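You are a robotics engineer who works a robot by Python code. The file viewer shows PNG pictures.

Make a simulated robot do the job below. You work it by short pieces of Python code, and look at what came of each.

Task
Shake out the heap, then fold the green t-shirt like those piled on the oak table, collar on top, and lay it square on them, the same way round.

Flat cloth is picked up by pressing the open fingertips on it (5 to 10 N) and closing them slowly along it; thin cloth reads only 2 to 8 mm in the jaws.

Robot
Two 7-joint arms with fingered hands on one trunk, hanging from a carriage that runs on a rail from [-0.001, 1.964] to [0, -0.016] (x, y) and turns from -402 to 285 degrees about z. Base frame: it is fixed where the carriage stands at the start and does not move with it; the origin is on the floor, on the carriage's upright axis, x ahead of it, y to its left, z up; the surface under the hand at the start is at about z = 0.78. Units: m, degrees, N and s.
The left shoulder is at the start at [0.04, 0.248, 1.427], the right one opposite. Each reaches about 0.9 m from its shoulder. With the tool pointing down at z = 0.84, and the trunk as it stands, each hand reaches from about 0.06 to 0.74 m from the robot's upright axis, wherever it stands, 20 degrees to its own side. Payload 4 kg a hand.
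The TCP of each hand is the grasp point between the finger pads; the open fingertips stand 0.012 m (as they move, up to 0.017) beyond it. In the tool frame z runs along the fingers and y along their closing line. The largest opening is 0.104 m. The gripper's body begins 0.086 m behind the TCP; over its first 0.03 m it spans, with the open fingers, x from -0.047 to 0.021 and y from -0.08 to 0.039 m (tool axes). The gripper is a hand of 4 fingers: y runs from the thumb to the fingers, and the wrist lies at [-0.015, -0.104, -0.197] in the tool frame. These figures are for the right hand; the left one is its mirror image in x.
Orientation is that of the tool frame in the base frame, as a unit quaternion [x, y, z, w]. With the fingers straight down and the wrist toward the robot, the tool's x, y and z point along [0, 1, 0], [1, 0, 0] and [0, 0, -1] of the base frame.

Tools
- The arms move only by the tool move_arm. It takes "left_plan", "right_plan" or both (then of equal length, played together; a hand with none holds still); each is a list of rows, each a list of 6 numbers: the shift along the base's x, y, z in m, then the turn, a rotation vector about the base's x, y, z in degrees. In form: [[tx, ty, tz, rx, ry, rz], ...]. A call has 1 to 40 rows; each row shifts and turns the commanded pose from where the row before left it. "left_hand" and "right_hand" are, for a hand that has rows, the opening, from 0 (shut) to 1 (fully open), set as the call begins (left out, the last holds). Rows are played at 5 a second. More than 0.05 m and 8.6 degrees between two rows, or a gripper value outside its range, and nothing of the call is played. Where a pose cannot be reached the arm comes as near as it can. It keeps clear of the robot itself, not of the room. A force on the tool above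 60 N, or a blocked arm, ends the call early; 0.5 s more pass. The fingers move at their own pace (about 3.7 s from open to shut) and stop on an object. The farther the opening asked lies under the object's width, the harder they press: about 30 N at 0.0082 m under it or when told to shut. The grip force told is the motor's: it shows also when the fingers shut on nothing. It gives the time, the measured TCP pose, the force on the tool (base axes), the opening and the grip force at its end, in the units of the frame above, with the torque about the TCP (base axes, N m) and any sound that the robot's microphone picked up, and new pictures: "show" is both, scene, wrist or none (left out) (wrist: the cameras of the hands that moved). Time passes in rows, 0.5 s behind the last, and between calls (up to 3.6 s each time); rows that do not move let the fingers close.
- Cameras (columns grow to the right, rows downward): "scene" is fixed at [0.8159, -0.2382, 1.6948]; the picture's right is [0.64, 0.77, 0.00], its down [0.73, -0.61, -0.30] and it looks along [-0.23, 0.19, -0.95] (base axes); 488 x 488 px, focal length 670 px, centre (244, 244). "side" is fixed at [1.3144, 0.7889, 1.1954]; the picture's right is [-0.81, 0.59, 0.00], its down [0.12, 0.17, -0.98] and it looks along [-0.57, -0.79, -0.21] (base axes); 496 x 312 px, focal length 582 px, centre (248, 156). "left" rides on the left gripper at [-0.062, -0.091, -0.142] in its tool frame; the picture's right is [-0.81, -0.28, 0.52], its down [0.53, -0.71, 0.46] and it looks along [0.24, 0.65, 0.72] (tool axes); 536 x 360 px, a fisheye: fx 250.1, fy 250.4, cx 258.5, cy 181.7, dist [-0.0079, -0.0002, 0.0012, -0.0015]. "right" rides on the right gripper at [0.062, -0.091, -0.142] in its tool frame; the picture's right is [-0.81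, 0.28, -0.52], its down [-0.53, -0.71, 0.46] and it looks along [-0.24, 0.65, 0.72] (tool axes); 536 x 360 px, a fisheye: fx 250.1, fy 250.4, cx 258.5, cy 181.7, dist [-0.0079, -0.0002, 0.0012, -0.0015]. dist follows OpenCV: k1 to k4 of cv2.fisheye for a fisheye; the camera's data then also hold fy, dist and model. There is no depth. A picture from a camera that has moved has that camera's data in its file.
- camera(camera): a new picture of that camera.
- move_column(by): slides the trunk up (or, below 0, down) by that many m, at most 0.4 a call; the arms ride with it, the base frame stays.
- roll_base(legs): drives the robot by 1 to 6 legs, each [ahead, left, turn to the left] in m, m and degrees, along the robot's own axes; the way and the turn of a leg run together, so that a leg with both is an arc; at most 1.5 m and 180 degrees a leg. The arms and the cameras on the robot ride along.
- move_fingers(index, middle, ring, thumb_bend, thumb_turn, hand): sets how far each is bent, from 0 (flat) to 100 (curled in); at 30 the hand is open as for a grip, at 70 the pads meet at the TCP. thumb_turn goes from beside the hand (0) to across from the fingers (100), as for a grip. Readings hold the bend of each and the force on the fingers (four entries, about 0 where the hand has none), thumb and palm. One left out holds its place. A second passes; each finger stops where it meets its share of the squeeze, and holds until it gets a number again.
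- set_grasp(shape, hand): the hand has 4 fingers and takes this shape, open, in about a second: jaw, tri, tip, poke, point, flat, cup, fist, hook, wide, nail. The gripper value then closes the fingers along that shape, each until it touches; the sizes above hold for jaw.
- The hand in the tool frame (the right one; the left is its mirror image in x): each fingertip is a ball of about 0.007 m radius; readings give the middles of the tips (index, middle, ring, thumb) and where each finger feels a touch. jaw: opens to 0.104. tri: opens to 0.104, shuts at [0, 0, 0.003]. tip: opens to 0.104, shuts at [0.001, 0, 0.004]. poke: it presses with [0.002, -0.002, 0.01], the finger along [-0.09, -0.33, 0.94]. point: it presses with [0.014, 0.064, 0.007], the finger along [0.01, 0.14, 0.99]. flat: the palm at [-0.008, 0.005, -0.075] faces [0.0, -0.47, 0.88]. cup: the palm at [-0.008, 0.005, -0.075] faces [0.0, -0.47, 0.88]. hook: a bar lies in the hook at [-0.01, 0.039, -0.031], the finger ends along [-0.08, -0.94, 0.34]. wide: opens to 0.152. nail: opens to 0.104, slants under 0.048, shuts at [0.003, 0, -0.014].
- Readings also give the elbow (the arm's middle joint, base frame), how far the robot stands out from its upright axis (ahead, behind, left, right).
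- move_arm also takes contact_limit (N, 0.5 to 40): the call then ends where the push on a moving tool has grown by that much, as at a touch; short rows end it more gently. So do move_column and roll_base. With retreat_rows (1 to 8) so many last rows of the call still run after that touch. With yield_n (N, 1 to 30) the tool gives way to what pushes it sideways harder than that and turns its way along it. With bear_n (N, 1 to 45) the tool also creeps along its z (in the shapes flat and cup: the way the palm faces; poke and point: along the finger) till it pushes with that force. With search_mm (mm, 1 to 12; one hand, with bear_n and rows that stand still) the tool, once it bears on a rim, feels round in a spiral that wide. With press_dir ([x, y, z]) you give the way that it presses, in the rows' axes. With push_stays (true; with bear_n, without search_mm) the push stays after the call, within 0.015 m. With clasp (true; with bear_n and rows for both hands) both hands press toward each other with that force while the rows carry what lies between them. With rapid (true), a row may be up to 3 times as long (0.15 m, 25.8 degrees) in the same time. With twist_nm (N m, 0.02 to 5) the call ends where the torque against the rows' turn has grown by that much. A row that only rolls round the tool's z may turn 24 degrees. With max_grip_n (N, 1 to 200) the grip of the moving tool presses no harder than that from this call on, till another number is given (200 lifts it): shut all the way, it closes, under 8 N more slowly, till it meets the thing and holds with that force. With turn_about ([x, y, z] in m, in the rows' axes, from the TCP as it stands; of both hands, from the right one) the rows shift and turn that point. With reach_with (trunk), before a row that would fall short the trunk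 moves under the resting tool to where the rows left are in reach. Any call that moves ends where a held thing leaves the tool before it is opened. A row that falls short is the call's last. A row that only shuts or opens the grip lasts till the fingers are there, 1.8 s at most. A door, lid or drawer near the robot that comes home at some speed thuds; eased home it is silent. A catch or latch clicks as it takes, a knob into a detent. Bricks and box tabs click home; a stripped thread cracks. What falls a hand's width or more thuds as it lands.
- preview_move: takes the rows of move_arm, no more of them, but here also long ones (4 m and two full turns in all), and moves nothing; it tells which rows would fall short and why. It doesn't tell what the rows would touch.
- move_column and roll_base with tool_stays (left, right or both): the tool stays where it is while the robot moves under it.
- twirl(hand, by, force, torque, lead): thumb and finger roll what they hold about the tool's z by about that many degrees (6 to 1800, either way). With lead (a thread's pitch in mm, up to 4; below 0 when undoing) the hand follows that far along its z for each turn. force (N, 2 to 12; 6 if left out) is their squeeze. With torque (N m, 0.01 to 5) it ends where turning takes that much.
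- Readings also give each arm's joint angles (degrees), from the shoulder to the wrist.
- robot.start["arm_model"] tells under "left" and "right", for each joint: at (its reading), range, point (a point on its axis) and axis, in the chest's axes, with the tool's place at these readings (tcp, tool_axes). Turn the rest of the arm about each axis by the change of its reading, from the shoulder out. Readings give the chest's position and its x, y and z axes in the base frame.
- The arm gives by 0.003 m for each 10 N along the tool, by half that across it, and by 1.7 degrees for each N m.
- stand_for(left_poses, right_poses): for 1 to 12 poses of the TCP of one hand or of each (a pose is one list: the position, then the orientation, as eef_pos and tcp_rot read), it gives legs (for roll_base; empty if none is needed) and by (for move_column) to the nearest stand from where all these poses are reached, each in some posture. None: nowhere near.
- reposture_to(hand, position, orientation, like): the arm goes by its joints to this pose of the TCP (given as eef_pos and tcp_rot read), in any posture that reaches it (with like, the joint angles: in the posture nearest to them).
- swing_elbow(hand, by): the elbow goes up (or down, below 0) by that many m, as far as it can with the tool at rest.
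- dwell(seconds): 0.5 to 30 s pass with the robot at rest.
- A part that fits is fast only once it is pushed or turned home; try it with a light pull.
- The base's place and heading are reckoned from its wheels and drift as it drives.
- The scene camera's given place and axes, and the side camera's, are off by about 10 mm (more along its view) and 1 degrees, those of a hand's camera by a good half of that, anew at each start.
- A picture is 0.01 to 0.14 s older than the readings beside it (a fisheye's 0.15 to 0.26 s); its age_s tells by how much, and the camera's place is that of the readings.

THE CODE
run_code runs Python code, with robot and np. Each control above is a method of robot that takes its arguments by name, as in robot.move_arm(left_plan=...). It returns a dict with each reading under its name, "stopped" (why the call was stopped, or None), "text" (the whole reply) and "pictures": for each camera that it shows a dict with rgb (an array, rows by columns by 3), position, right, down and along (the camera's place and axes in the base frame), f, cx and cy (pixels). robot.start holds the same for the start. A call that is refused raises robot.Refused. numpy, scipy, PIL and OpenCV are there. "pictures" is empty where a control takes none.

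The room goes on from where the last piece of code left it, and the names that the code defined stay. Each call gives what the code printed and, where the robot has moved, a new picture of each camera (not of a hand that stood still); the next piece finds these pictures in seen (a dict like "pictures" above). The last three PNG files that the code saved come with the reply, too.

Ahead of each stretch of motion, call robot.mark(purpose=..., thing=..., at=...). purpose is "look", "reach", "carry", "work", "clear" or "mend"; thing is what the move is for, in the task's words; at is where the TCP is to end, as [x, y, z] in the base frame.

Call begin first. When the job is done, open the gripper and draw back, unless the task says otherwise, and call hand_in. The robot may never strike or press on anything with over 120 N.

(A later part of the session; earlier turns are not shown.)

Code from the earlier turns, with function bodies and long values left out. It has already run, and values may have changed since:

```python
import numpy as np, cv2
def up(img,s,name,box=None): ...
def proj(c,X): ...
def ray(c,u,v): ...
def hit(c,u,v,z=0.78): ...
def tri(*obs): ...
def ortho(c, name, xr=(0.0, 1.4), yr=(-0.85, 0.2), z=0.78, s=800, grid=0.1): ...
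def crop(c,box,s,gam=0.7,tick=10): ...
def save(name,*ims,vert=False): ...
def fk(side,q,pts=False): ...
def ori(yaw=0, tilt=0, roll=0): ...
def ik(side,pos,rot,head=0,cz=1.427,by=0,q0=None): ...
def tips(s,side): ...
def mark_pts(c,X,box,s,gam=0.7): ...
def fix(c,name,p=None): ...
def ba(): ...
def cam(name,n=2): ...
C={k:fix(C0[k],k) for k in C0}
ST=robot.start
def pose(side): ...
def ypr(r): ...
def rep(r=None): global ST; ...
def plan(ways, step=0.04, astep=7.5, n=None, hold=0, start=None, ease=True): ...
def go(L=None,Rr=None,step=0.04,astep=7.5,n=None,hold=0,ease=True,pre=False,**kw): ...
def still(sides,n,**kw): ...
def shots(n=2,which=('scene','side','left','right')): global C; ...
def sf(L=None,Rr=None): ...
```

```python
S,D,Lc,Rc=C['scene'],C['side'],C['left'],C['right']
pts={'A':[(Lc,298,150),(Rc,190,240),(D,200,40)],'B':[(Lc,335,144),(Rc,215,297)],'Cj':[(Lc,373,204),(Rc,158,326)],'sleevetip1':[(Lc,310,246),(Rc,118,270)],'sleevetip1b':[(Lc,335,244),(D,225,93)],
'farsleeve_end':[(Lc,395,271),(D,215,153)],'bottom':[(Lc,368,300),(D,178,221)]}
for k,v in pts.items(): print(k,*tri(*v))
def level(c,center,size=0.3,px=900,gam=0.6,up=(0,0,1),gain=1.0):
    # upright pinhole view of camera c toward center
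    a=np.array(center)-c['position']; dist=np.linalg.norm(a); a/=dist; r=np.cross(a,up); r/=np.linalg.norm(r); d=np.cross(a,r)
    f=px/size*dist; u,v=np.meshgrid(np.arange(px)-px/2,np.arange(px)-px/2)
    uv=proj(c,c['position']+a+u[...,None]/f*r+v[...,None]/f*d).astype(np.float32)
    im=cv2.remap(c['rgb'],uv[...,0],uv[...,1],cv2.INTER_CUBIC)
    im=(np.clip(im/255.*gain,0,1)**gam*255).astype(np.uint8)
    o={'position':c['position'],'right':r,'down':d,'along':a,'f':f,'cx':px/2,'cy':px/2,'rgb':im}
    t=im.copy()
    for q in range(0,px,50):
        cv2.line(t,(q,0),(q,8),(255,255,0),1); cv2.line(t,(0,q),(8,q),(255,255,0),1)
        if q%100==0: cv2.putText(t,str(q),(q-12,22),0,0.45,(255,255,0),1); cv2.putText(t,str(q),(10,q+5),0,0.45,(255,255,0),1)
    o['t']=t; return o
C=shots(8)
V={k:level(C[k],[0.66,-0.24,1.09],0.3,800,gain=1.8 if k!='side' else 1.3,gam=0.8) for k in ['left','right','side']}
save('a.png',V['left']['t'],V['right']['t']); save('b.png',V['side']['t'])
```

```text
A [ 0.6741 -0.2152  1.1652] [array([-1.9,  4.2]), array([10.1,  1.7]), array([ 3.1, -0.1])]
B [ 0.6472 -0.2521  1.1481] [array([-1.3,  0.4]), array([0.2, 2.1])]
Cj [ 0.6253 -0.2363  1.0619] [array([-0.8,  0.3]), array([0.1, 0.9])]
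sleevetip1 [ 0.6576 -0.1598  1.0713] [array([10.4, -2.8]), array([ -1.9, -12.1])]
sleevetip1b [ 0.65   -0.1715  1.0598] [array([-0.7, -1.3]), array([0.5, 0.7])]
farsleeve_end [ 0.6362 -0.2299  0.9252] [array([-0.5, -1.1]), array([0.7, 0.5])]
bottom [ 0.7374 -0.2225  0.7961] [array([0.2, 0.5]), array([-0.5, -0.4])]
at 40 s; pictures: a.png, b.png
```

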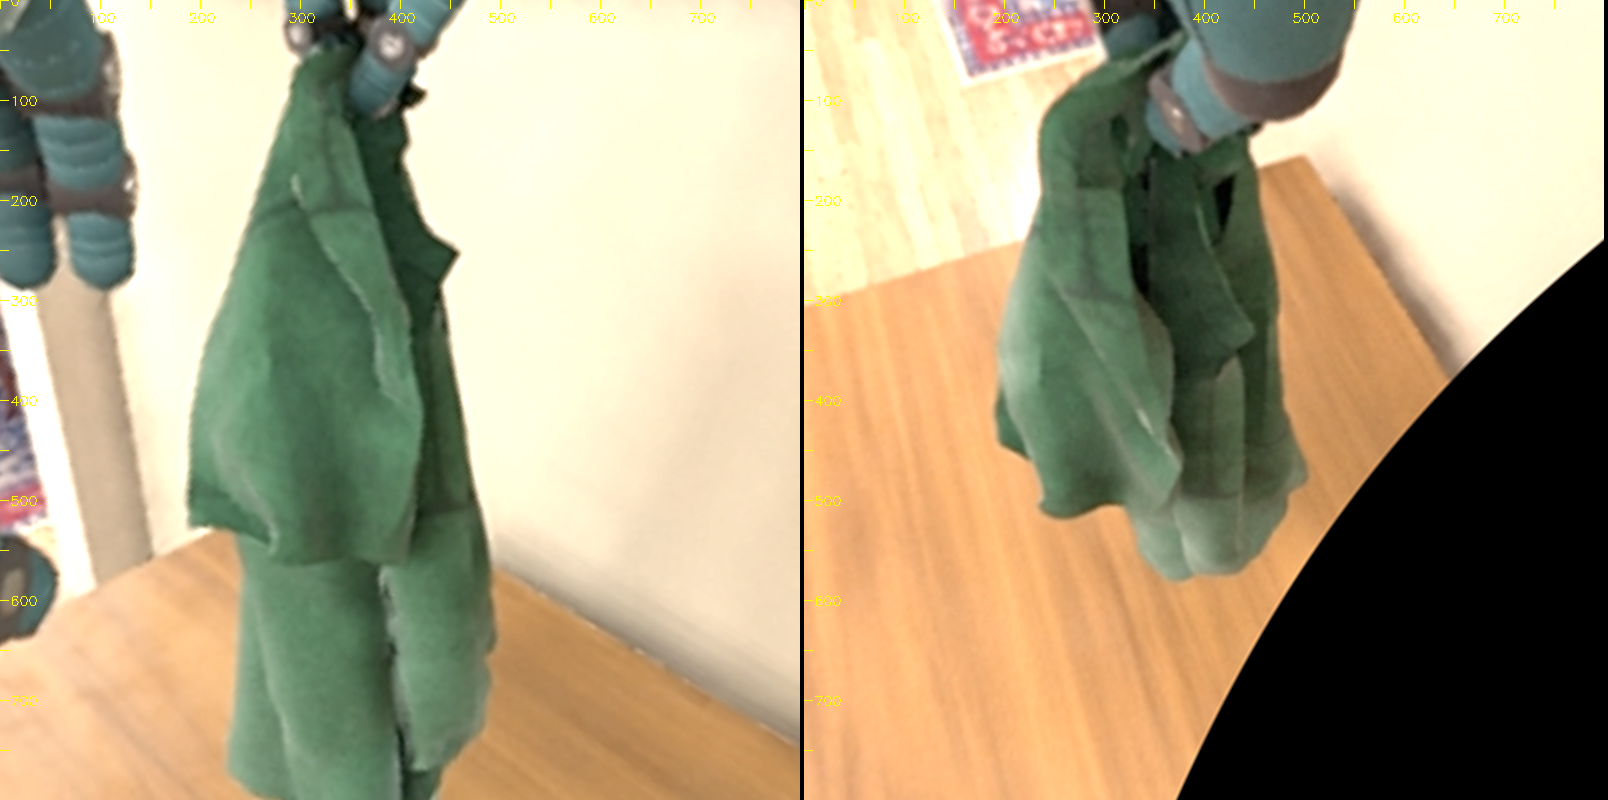

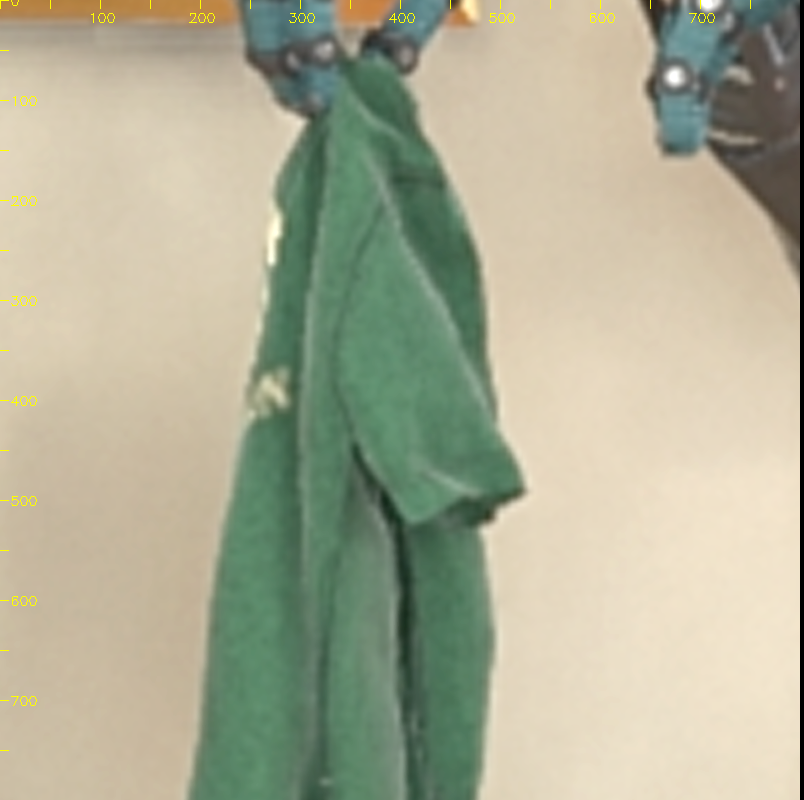

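```python
print('sleeve corner',tri((V['left'],410,555),(V['right'],376,482)),'C',tri((V['left'],452,508),(V['right'],425,497)),'A',tri((V['left'],330,212),(V['right'],293,300)))
qL=np.array(ST['left_joint angles']);qR=np.array(ST['right_joint angles'])
for phi in [-40,-55]:
    print(phi,ik('left',[0.645,-0.13,1.05],ori(90+phi,0,-90),-8,1.227,q0=qL), ik('right',[0.67,-0.17,1.21],ori(8+phi,15),-8,1.227,q0=qR))
for head in [-20,-35,-50]:
  for by in [0,0.1]:
    print('head',head,by)
    for y,z,t in [(-0.36,1.18,35),(-0.2,1.0,35),(0.03,0.80,30)]:
        print('   ',ik('left',[0.77,y,z],ori(-60,t),head,1.227,by,q0=qL),ik('right',[0.50,y,z],ori(-35,t),head,1.227,by,q0=qR))
```

```text
sleeve corner (array([ 0.6493, -0.2286,  1.0316]), [array([-12. ,  -3.7]), array([9. , 6.4])]) C (array([ 0.6319, -0.2397,  1.0553]), [array([-0.2, -0.1]), array([0.2, 0.1])]) A (array([ 0.662 , -0.2103,  1.1673]), [array([-2.2, -1. ]), array([2.4, 1.6])])
-40 (0.0, 0.0, array([ 36.,   8., -58.,  92., -48., -66., 165.]), array([0.28, 0.23, 0.97])) (0.0, 0.0, array([  77.,    6.,  -46.,   77.,   10., -106.,   56.]), array([ 0.32, -0.31,  1.18]))
-55 (0.0, 0.0, array([ 10., -20., -17.,  96., -30., -22., 102.]), array([0.14, 0.11, 0.93])) (0.0, 0.0, array([  76.,   -5.,  -39.,   67.,   -9., -112.,   58.]), array([ 0.33, -0.25,  1.17]))
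head -20 0
    (0.008, 1.7, array([ 89., -13., -29.,  11.,  68., -33., -41.]), array([0.39, 0.03, 1.25])) (0.0, 0.0, array([  52.,   29.,  -40.,  122.,   -2., -100.,   51.]), array([ 0.14, -0.46,  1.07]))
    (0.0, 0.0, array([ 56.,  16., -39.,  57.,  75., -33., -36.]), array([0.41, 0.19, 1.07])) (0.0, 0.0, array([  43.,   16.,  -68.,  113.,  -26., -101.,   73.]), array([ 0.14, -0.38,  1.  ]))
    (0.0, 0.0, array([ 35.,  21.,  -8.,  47.,  88., -49., -80.]), array([0.35, 0.26, 1.  ])) (0.001, 0.2, array([ 37., -20., -90.,  60., -28., -95., 101.]), array([ 0.17, -0.18,  0.99]))
head -20 0.1
    (0.057, 8.4, array([ 88., -20., -38.,  10.,  65., -20., -29.]), array([0.36, 0.1 , 1.24])) (0.0, 0.0, array([ 46.,  37., -28., 119.,   5., -88.,  45.]), array([ 0.09, -0.39,  1.06]))
    (0.0, 0.0, array([ 65.,  -2., -33.,  31.,  75., -29., -49.]), array([0.4 , 0.19, 1.12])) (0.0, 0.0, array([ 36.,  28., -56., 118., -22., -90.,  68.]), array([ 0.09, -0.33,  0.99]))
    (0.0, 0.0, array([ 41.,  13., -15.,  41.,  86., -41., -78.]), array([0.36, 0.3 , 1.01])) (0.0, 0.0, array([ 36.,  -3., -85.,  78., -31., -94.,  96.]), array([ 0.15, -0.17,  0.97]))
head -35 0
    (0.0, 0.0, array([ 75.,  22., -46.,  56.,  59., -40.,  -4.]), array([0.48, 0.09, 1.17])) (0.0, 0.0, array([ 59.,  13., -50., 109.,  -2., -91.,  51.]), array([ 0.1 , -0.43,  1.08]))
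    (0.0, 0.0, array([ 49.,  47., -46.,  79.,  73., -23., -12.]), array([0.46, 0.25, 1.09])) (0.0, 0.0, array([ 47.,   2., -74., 102., -23., -93.,  72.]), array([ 0.1 , -0.35,  1.01]))
    (0.0, 0.0, array([ 48.,  66., -83.,  67.,  21.,  25.,  54.]), array([0.44, 0.34, 1.12])) (0.026, 7.8, array([ 29., -20., -90.,  66., -38., -79.,  93.]), array([ 0.09, -0.19,  0.97]))
head -35 0.1
    (0.007, 1.3, array([ 90.,  -4., -34.,  11.,  63., -29., -30.]), array([0.42, 0.06, 1.25])) (0.0, 0.0, array([ 56.,  20., -41., 105.,   4., -80.,  44.]), array([ 0.06, -0.36,  1.07]))
    (0.0, 0.0, array([ 59.,  33., -54.,  65.,  65., -22.,  -7.]), array([0.47, 0.26, 1.09])) (0.0, 0.0, array([ 43.,  13., -64., 106., -21., -82.,  65.]), array([ 0.05, -0.29,  1.  ]))
    (0.0, 0.0, array([ 55.,  56., -87.,  65.,  25.,  16.,  52.]), array([0.46, 0.39, 1.11])) (0.0, 0.0, array([ 37., -16., -92.,  67., -30., -84.,  95.]), array([ 0.11, -0.13,  0.98]))
head -50 0
    (0.0, 0.0, array([ 66.,  49., -43.,  78.,  56., -42.,  11.]), array([0.53, 0.11, 1.15])) (0.0, 0.0, array([ 64.,  -3., -56.,  95.,   0., -82.,  50.]), array([ 0.06, -0.39,  1.1 ]))
    (0.0, 0.0, array([ 51.,  79., -64.,  94.,  49.,  -6.,  34.]), array([0.5 , 0.27, 1.18])) (0.0, 0.0, array([ 49., -11., -80.,  91., -21., -84.,  71.]), array([ 0.06, -0.31,  1.03]))
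    (0.0, 0.0, array([ 28.,  86., -79.,  77.,  56.,  33.,  30.]), array([0.48, 0.31, 1.18])) (0.049, 13.1, array([ 17., -20., -90.,  70., -49., -63.,  86.]), array([-0.  , -0.17,  0.95]))
head -50 0.1
    (0.0, 0.0, array([ 75.,  32., -47.,  57.,  52., -39.,   6.]), array([0.51, 0.11, 1.17])) (0.0, 0.0, array([ 63.,   3., -49.,  89.,   5., -71.,  43.]), array([ 0.03, -0.31,  1.1 ]))
    (0.0, 0.0, array([ 51.,  62., -56.,  84.,  48., -16.,  26.]), array([0.52, 0.29, 1.13])) (0.0, 0.0, array([ 46.,  -2., -70.,  93., -19., -73.,  64.]), array([ 0.02, -0.25,  1.01]))
    (0.0, 0.0, array([ 23.,  77., -61.,  78.,  50.,  18.,  28.]), array([0.49, 0.39, 1.14])) (0.017, 4.7, array([ 28., -20., -90.,  66., -39., -69.,  87.]), array([ 0.03, -0.1 ,  0.97]))
at 40 s; pictures: none, as the robot has not moved
```

```python
Lw=[([0.56,-0.08,1.11],ori(0,18,-45)),([0.575,-0.105,1.05],ori(42,0,-90))]
Rw=[([0.675,-0.22,1.215],ori(-15,19)),([0.67,-0.20,1.215],ori(-38,22))]
go(L=Lw,Rr=Rw,pre=True)
print(ik('left',Lw[1][0],Lw[1][1],-8,1.227,q0=qL),ik('right',Rw[1][0],Rw[1][1],-8,1.227,q0=qR))
```

```text
every row is in reach
left fingertips at the last pose, as now bent (base frame): [[0.604, -0.085, 1.056], [0.604, -0.084, 1.039], [0.602, -0.081, 1.022], [0.549, -0.132, 1.05]]
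right fingertips at the last pose, as now bent (base frame): [[0.681, -0.206, 1.217], [0.673, -0.216, 1.216], [0.658, -0.225, 1.218], [0.667, -0.198, 1.213]]
(0.0, 0.0, array([ 17.,  10., -47., 110., -51., -54., 151.]), array([0.19, 0.26, 0.92])) (0.0, 0.0, array([  76.,    8.,  -48.,   80.,    2., -106.,   59.]), array([ 0.32, -0.32,  1.17]))
at 40 s; pictures: scene, side
```

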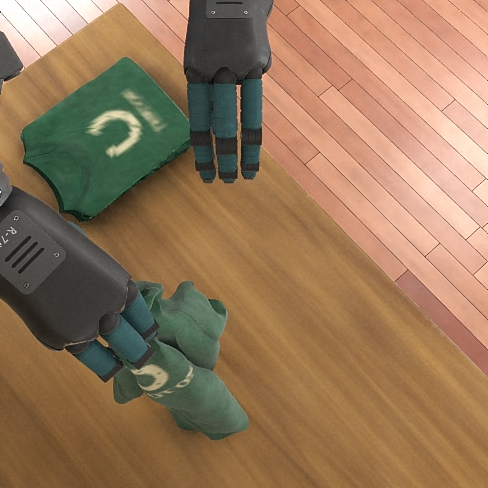

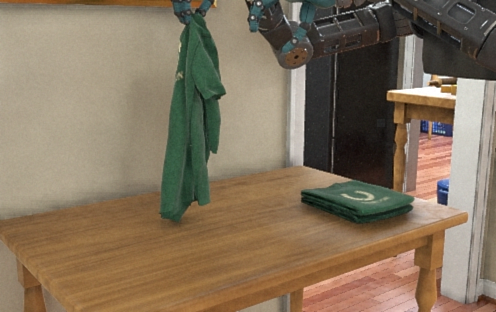

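```python
robot.mark(purpose='reach',thing='green t-shirt, free shoulder',at=[0.645,-0.175,1.05])
go(L=Lw,Rr=Rw,step=0.03,astep=7.5,hold=3,left_hand=0.45)
shots(5)
V={k:level(C[k],[0.645,-0.17,1.08],0.26,800,gain=1.8 if k!='side' else 1.3,gam=0.8) for k in C}
save('a.png',V['left']['t'],V['right']['t']); save('b.png',V['side']['t'],V['scene']['t'])
```

```text
t 44.3 stopped None base [0.001, 0.0004, -7.9] chest z 1.2277 out [0.72, 0.09, 0.33, 0.35]
  left [ 0.5749 -0.1057  1.0497] ytr [ 42.  -0. -90.] F [-0.3, -0.2, -0.1] w 0.0474 gf 0.1 ff [0.0, 0.0, 0.1, 0.1, 0.0, 0.1] elb [0.16 0.23 0.91] q [ 12.   4. -41. 110. -53. -48. 145.]
  right [ 0.67   -0.2001  1.2157] ytr [-38.  22.   0.] F [-0.3, -0.5, -1.1] w 0.0059 gf 29.9 ff [0.0, 0.0, 0.0, 0.1, 0.0, 0.0] elb [ 0.32 -0.32  1.17] q [  76.    8.  -48.   81.    2. -106.   59.]
  > left joints allow a turn about the tool's z of: [350.0, -50.0] | right joints allow a turn about the tool's z of: [20.0, -140.0]
at 45 s; pictures: scene, right, left, side, a.png, b.png
```

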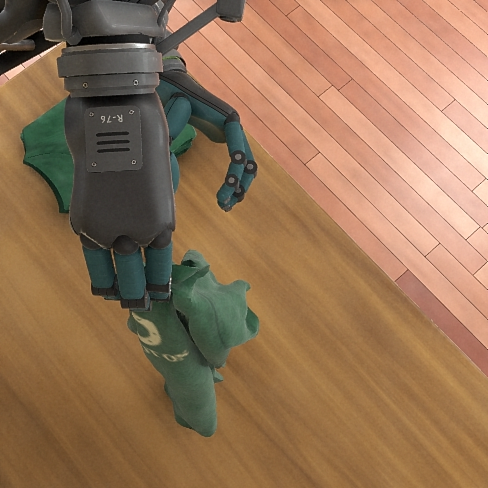

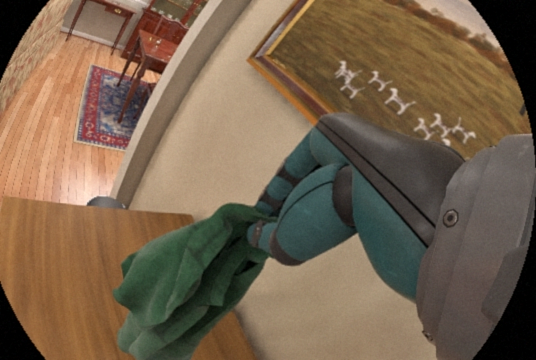

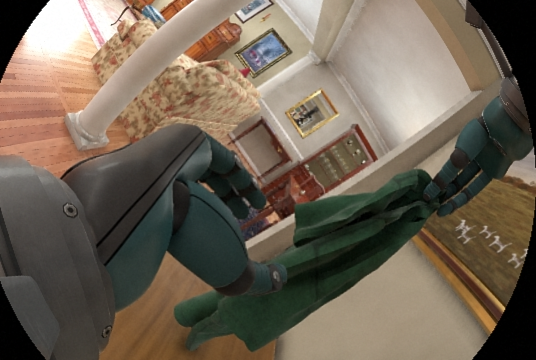

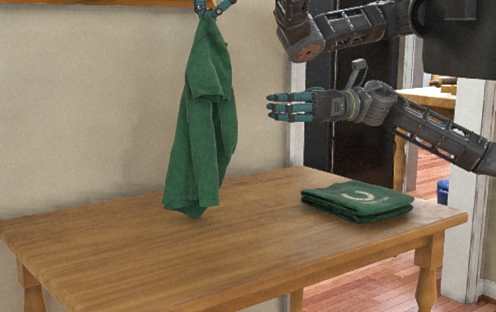

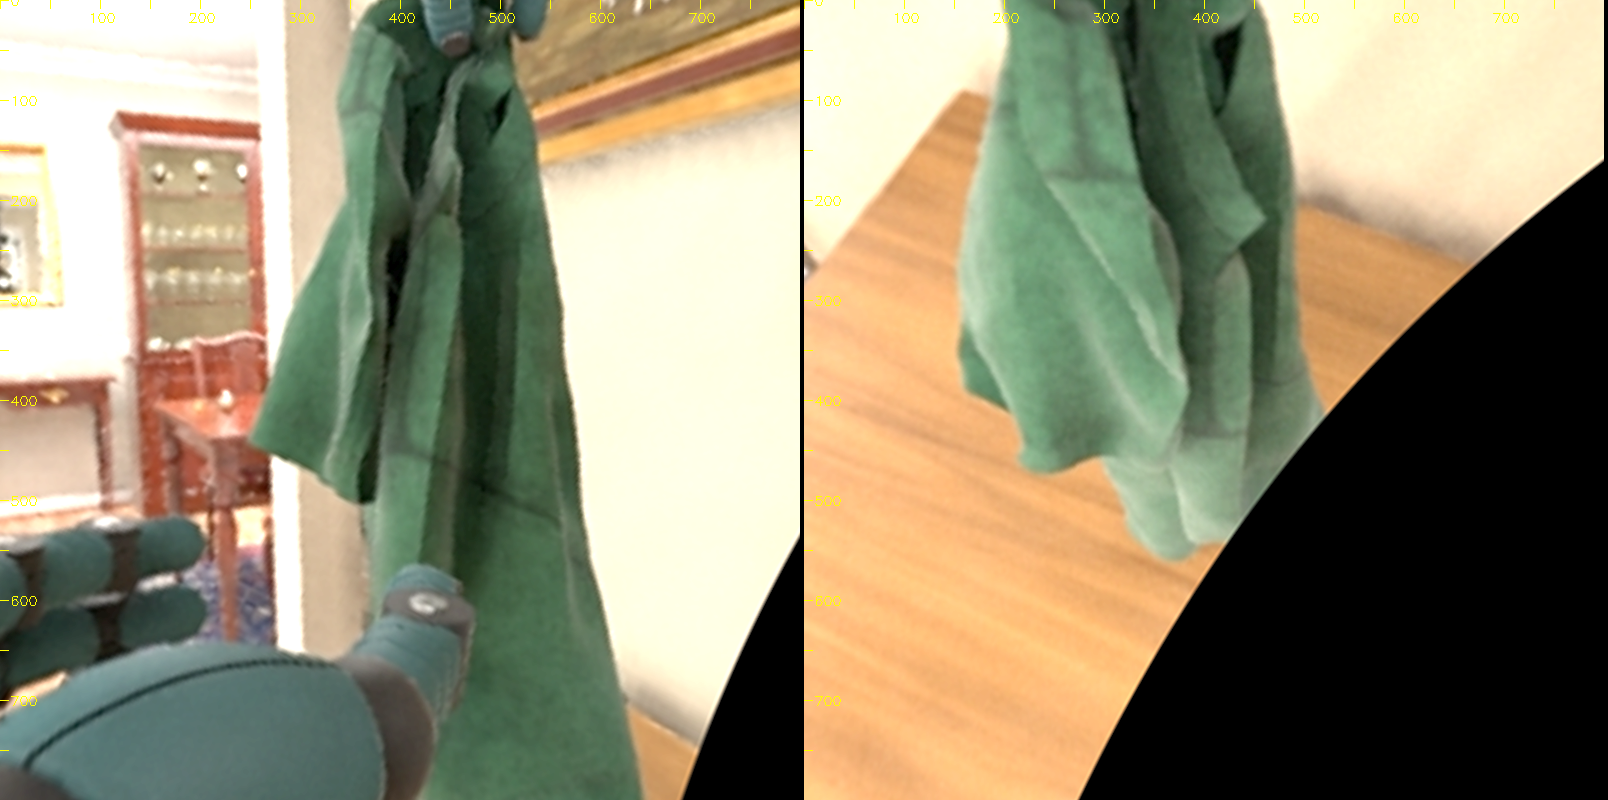

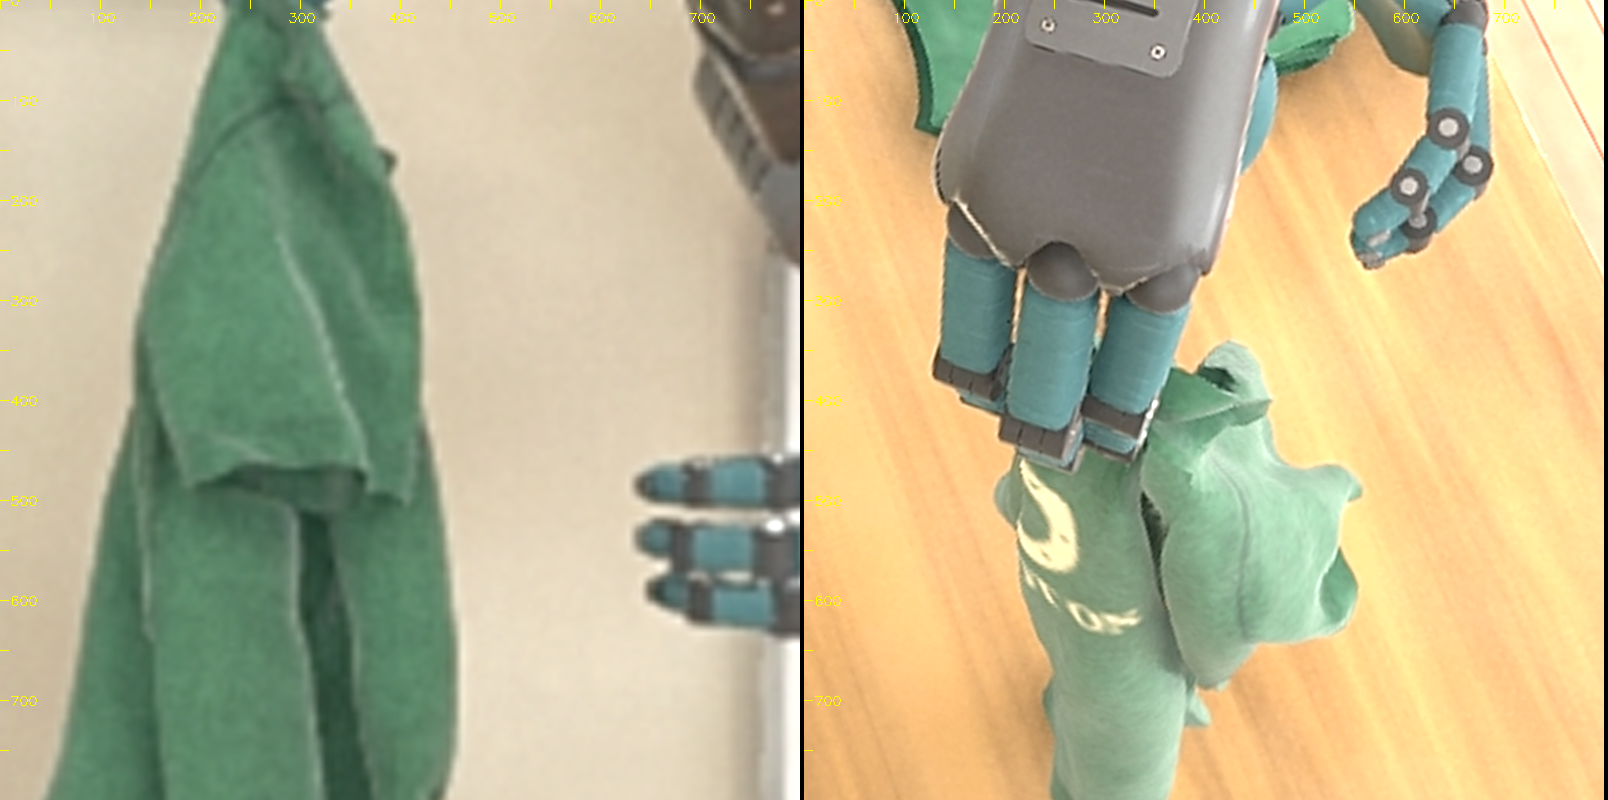

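```python
print('C',tri((V['left'],408,452),(V['right'],413,435)))
print('C+side',tri((V['left'],408,452),(V['right'],413,435),(V['side'],420,440)))
print('ridge right edge',tri((V['left'],452,465),(V['right'],444,437)))
print('sleeve corner',tri((V['left'],368,502),(V['right'],362,468),(V['side'],408,500)))
print('sleeve corner2',tri((V['left'],252,442),(V['right'],222,465),(V['side'],365,470)))
print('B',tri((V['left'],455,155),(V['right'],460,217),(V['side'],396,158),(V['scene'],466,403)))
print('front lobe',tri((V['left'],555,522),(V['right'],505,378)))
C1=C; V1=V
rep(robot.dwell(seconds=1.0))
shots(5)
V={k:level(C[k],[0.645,-0.17,1.08],0.26,800,gain=1.8 if k!='side' else 1.3,gam=0.8) for k in C}
save('a.png',V['left']['t'],V['right']['t']); save('b.png',V['side']['t'],V['scene']['t'])
```

```text
C (array([ 0.6383, -0.1682,  1.0637]), [array([-4. ,  1.2]), array([ 2.8, -2.8])])
C+side (array([ 0.638 , -0.1679,  1.0652]), [array([-4.3, -3.1]), array([ 3.3, -3.6]), array([1.2, 4.5])])
ridge right edge (array([ 0.6278, -0.1757,  1.0601]), [array([-11.6,   3.6]), array([ 8. , -7.5])])
sleeve corner (array([ 0.651 , -0.1574,  1.0472]), [array([-10.2,  -3.4]), array([ 8.4, -5.5]), array([-0.9,  5.2])])
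sleeve corner2 (array([ 0.6892, -0.1307,  1.0633]), [array([-5.7, -3.3]), array([9.5, 4.8]), array([-10. ,   0.1])])
B (array([ 0.6488, -0.177 ,  1.1578]), [array([-40.6,   1.8]), array([-62.6,  14.4]), array([-18. ,   1.8]), array([-83.6, -58.9])])
front lobe (array([ 0.6193, -0.213 ,  1.0402]), [array([-1.9,  0.7]), array([ 1.3, -1.1])])
t 45.8 stopped None base [0.001, 0.0004, -7.9] chest z 1.2277 out [0.72, 0.09, 0.33, 0.35]
  left [ 0.575  -0.1055  1.0497] ytr [ 42.  -0. -90.] F [-0.5, -0.1, -0.2] w 0.0474 gf 0.0 ff [0.1, 0.0, 0.0, 0.0, 0.0, 0.0] elb [0.16 0.23 0.91] q [ 12.   4. -41. 110. -53. -48. 145.]
  right [ 0.67   -0.2003  1.2156] ytr [-38.  22.   0.] F [-0.2, -0.4, -1.0] w 0.0059 gf 29.5 ff [0.2, 0.0, 0.0, 0.0, 0.0, 0.0] elb [ 0.32 -0.32  1.17] q [  76.    8.  -48.   81.    2. -106.   59.]
at 46 s; pictures: scene, side, a.png, b.png
```

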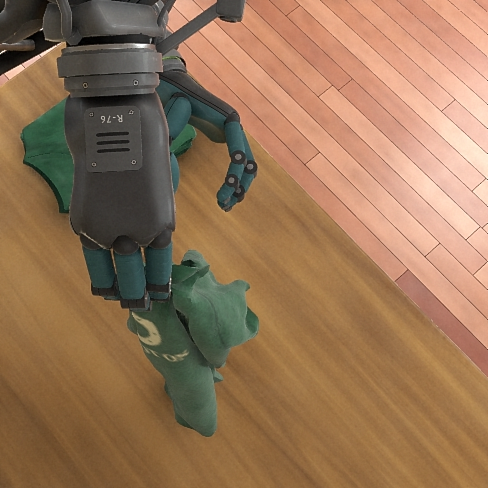

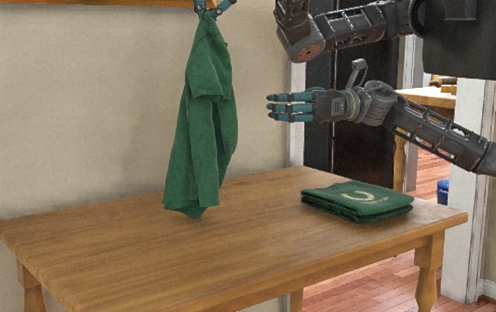

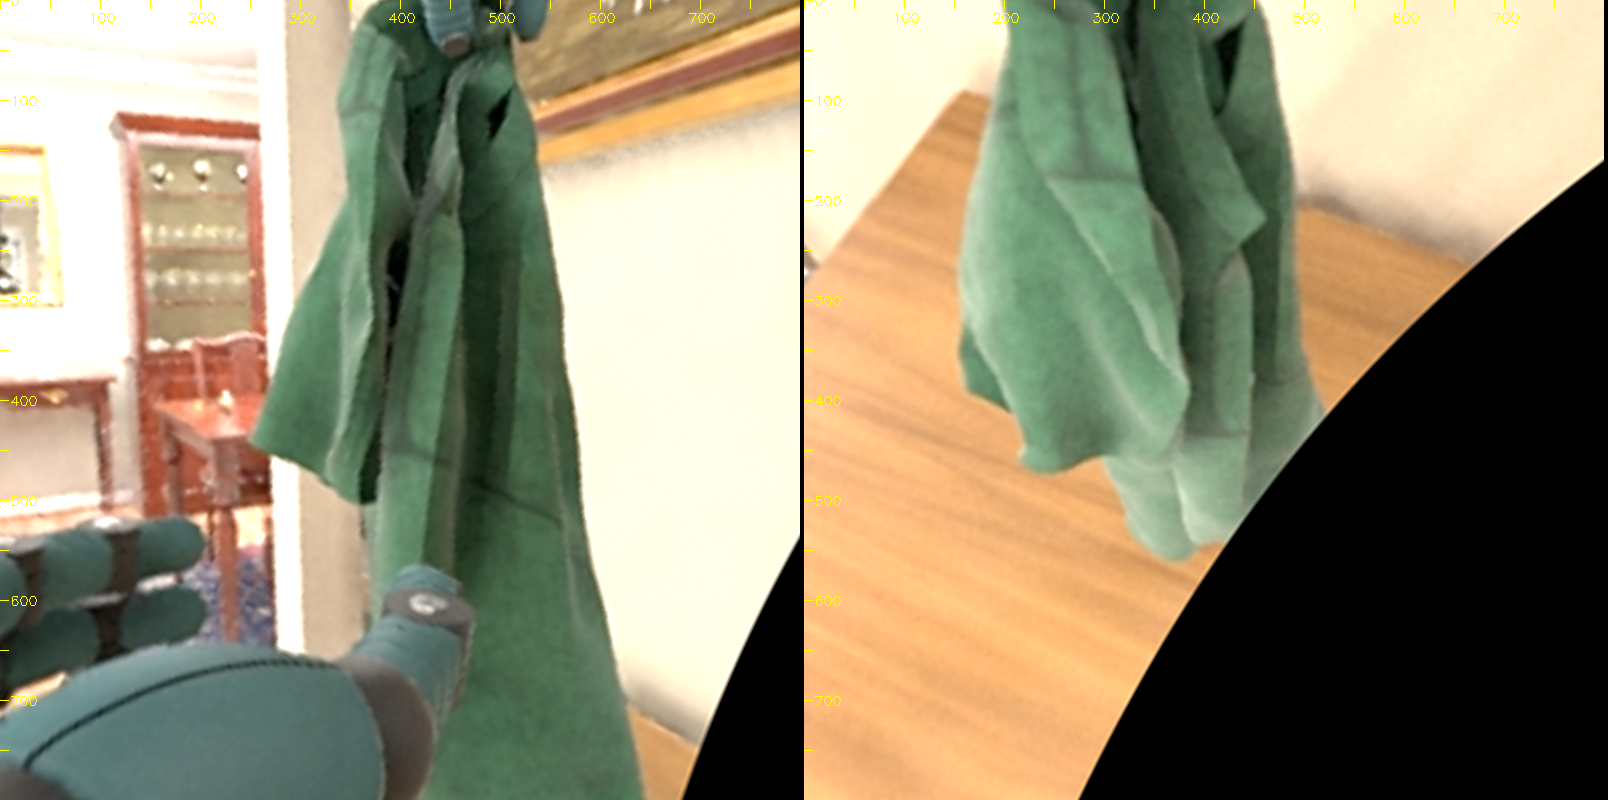

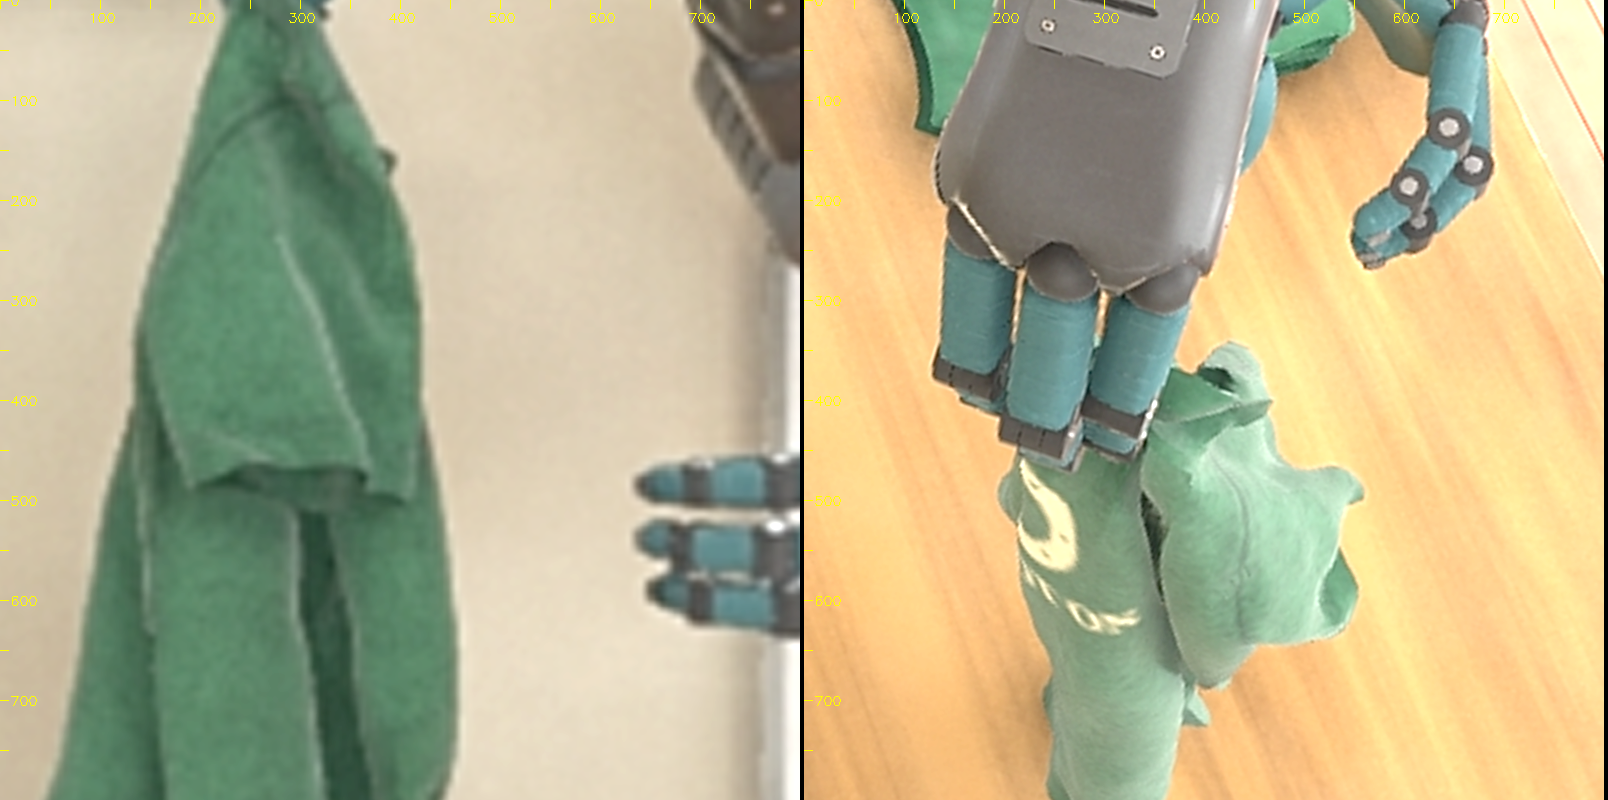

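```python
go(L=[([0.612,-0.143,1.030],None),([0.645,-0.179,1.030],None)],step=0.018,left_hand=0.38,hold=1)
shots(4)
V={k:level(C[k],[0.645,-0.175,1.05],0.2,800,gain=1.8 if k!='side' else 1.3,gam=0.8) for k in C}
save('a.png',V['left']['t'],V['right']['t']); save('b.png',V['side']['t'],V['scene']['t'])
```

```text
t 47.6 stopped None base [0.001, 0.0004, -7.9] chest z 1.2276 out [0.72, 0.09, 0.32, 0.35]
  left [ 0.6451 -0.1793  1.03  ] ytr [ 42.  -0. -90.] F [-0.5, 0.0, -0.4] w 0.0391 gf 0.1 ff [0.0, 0.0, 0.0, 0.0, 0.1, 0.1] elb [0.24 0.19 0.95] q [ 29.  -1. -48.  85. -56. -49. 160.]
  right [ 0.67   -0.2     1.2153] ytr [-38.  22.   0.] F [-0.1, 0.1, -0.9] w 0.0059 gf 30.1 ff [0.1, 0.1, 0.1, 0.1, 0.0, 0.0] elb [ 0.32 -0.32  1.17] q [  76.    8.  -48.   81.    2. -106.   59.]
  > left joints allow a turn about the tool's z of: [360.0, -60.0]
at 48 s; pictures: scene, left, side, a.png, b.png
```

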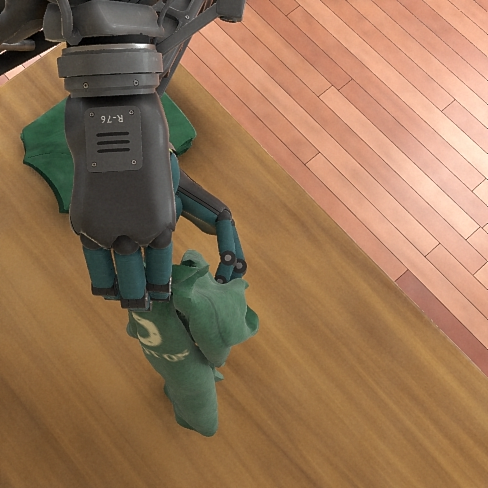

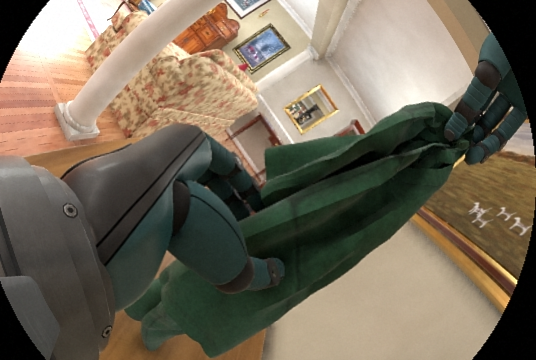

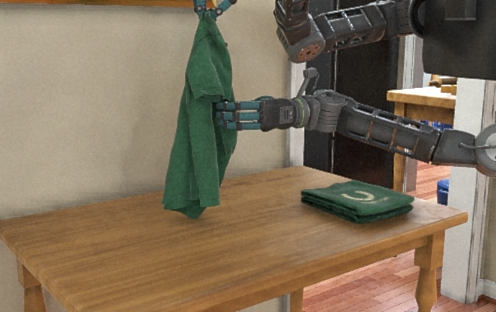

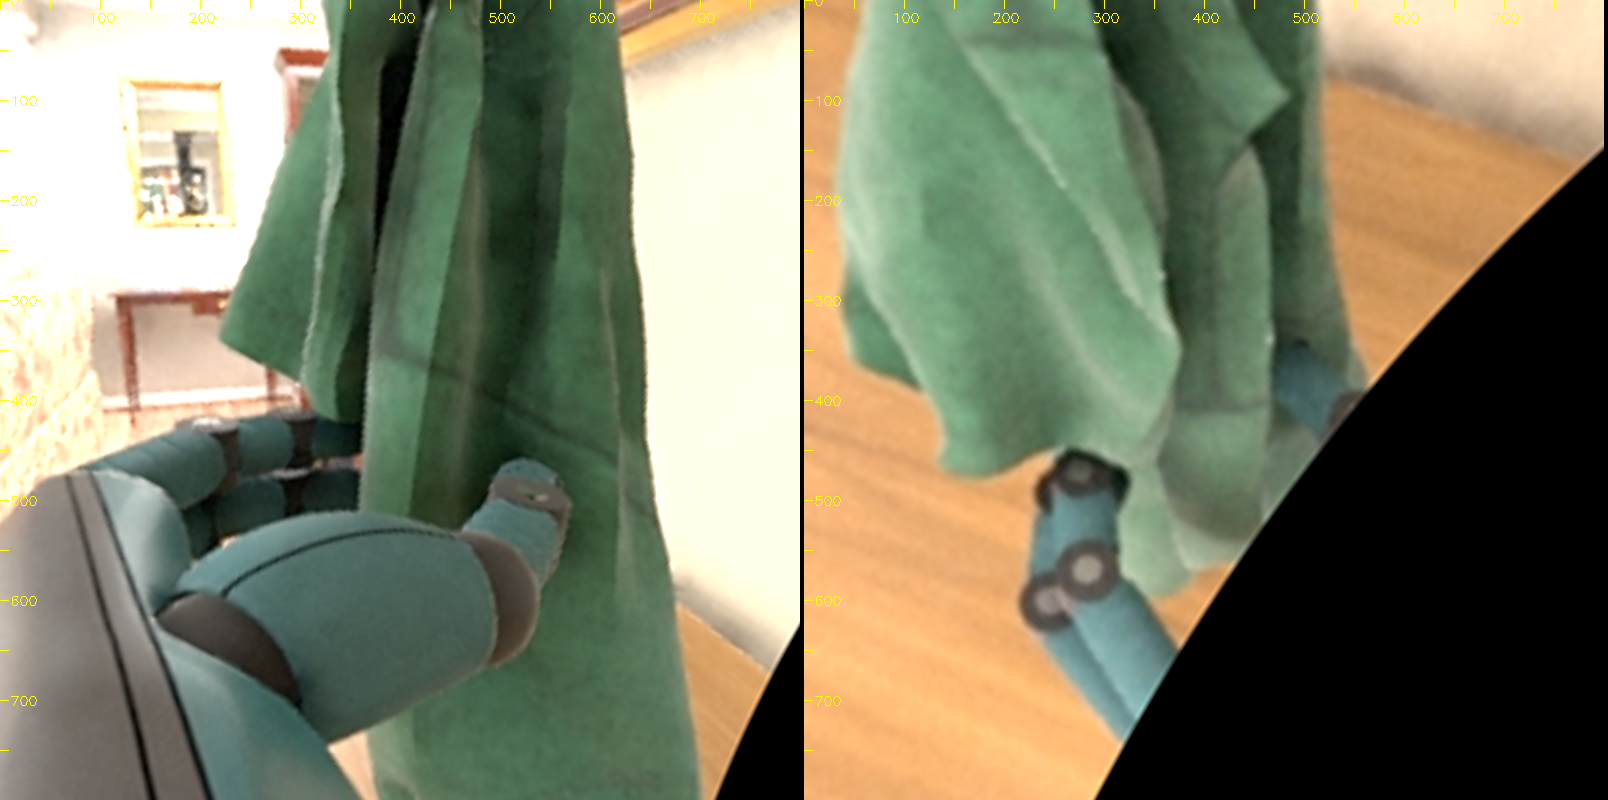

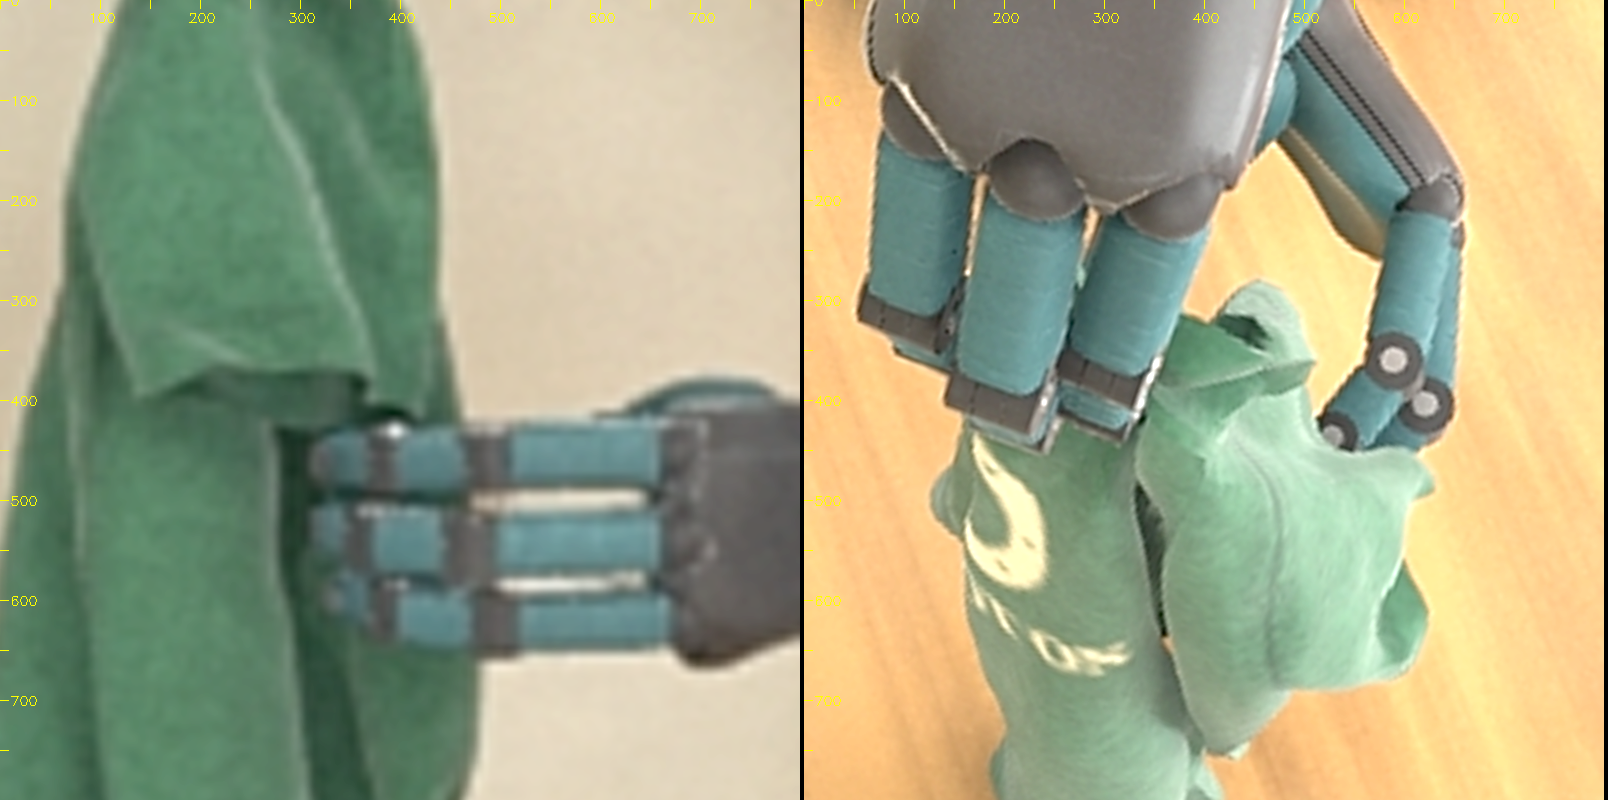

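```python
still(['left'],7,left_hand=0.0)
shots(4)
V={k:level(C[k],[0.645,-0.175,1.05],0.2,800,gain=1.8 if k!='side' else 1.3,gam=0.8) for k in C}
save('a.png',V['left']['t'],V['right']['t']); save('b.png',V['side']['t'],V['scene']['t'])
print(ST['left_fingertips'])
```

```text
t 51.8 stopped None base [0.001, 0.0004, -7.9] chest z 1.2276 out [0.72, 0.09, 0.32, 0.35]
  left [ 0.6448 -0.1791  1.0299] ytr [ 42.  -0. -90.] F [-0.5, 0.0, -0.2] w 0.0 gf 29.8 ff [0.0, 0.0, 0.1, 0.0, 0.1, 0.0] elb [0.24 0.19 0.95] q [ 29.  -1. -48.  85. -56. -49. 160.]
  right [ 0.6699 -0.2001  1.2152] ytr [-38.  22.   0.] F [0.0, 0.1, -1.0] w 0.0059 gf 30.0 ff [0.0, 0.0, 0.0, 0.1, 0.1, 0.1] elb [ 0.32 -0.32  1.17] q [  76.    8.  -48.   81.    2. -106.   59.]
  > left joints allow a turn about the tool's z of: [360.0, -60.0]
[[-0.0067, 0.005, 0.0052], [0.0116, 0.0024, 0.0054], [0.0288, 0.0, 0.0003], [0.0002, -0.0063, 0.0038]]
at 52 s; pictures: scene, left, side, a.png, b.png
```

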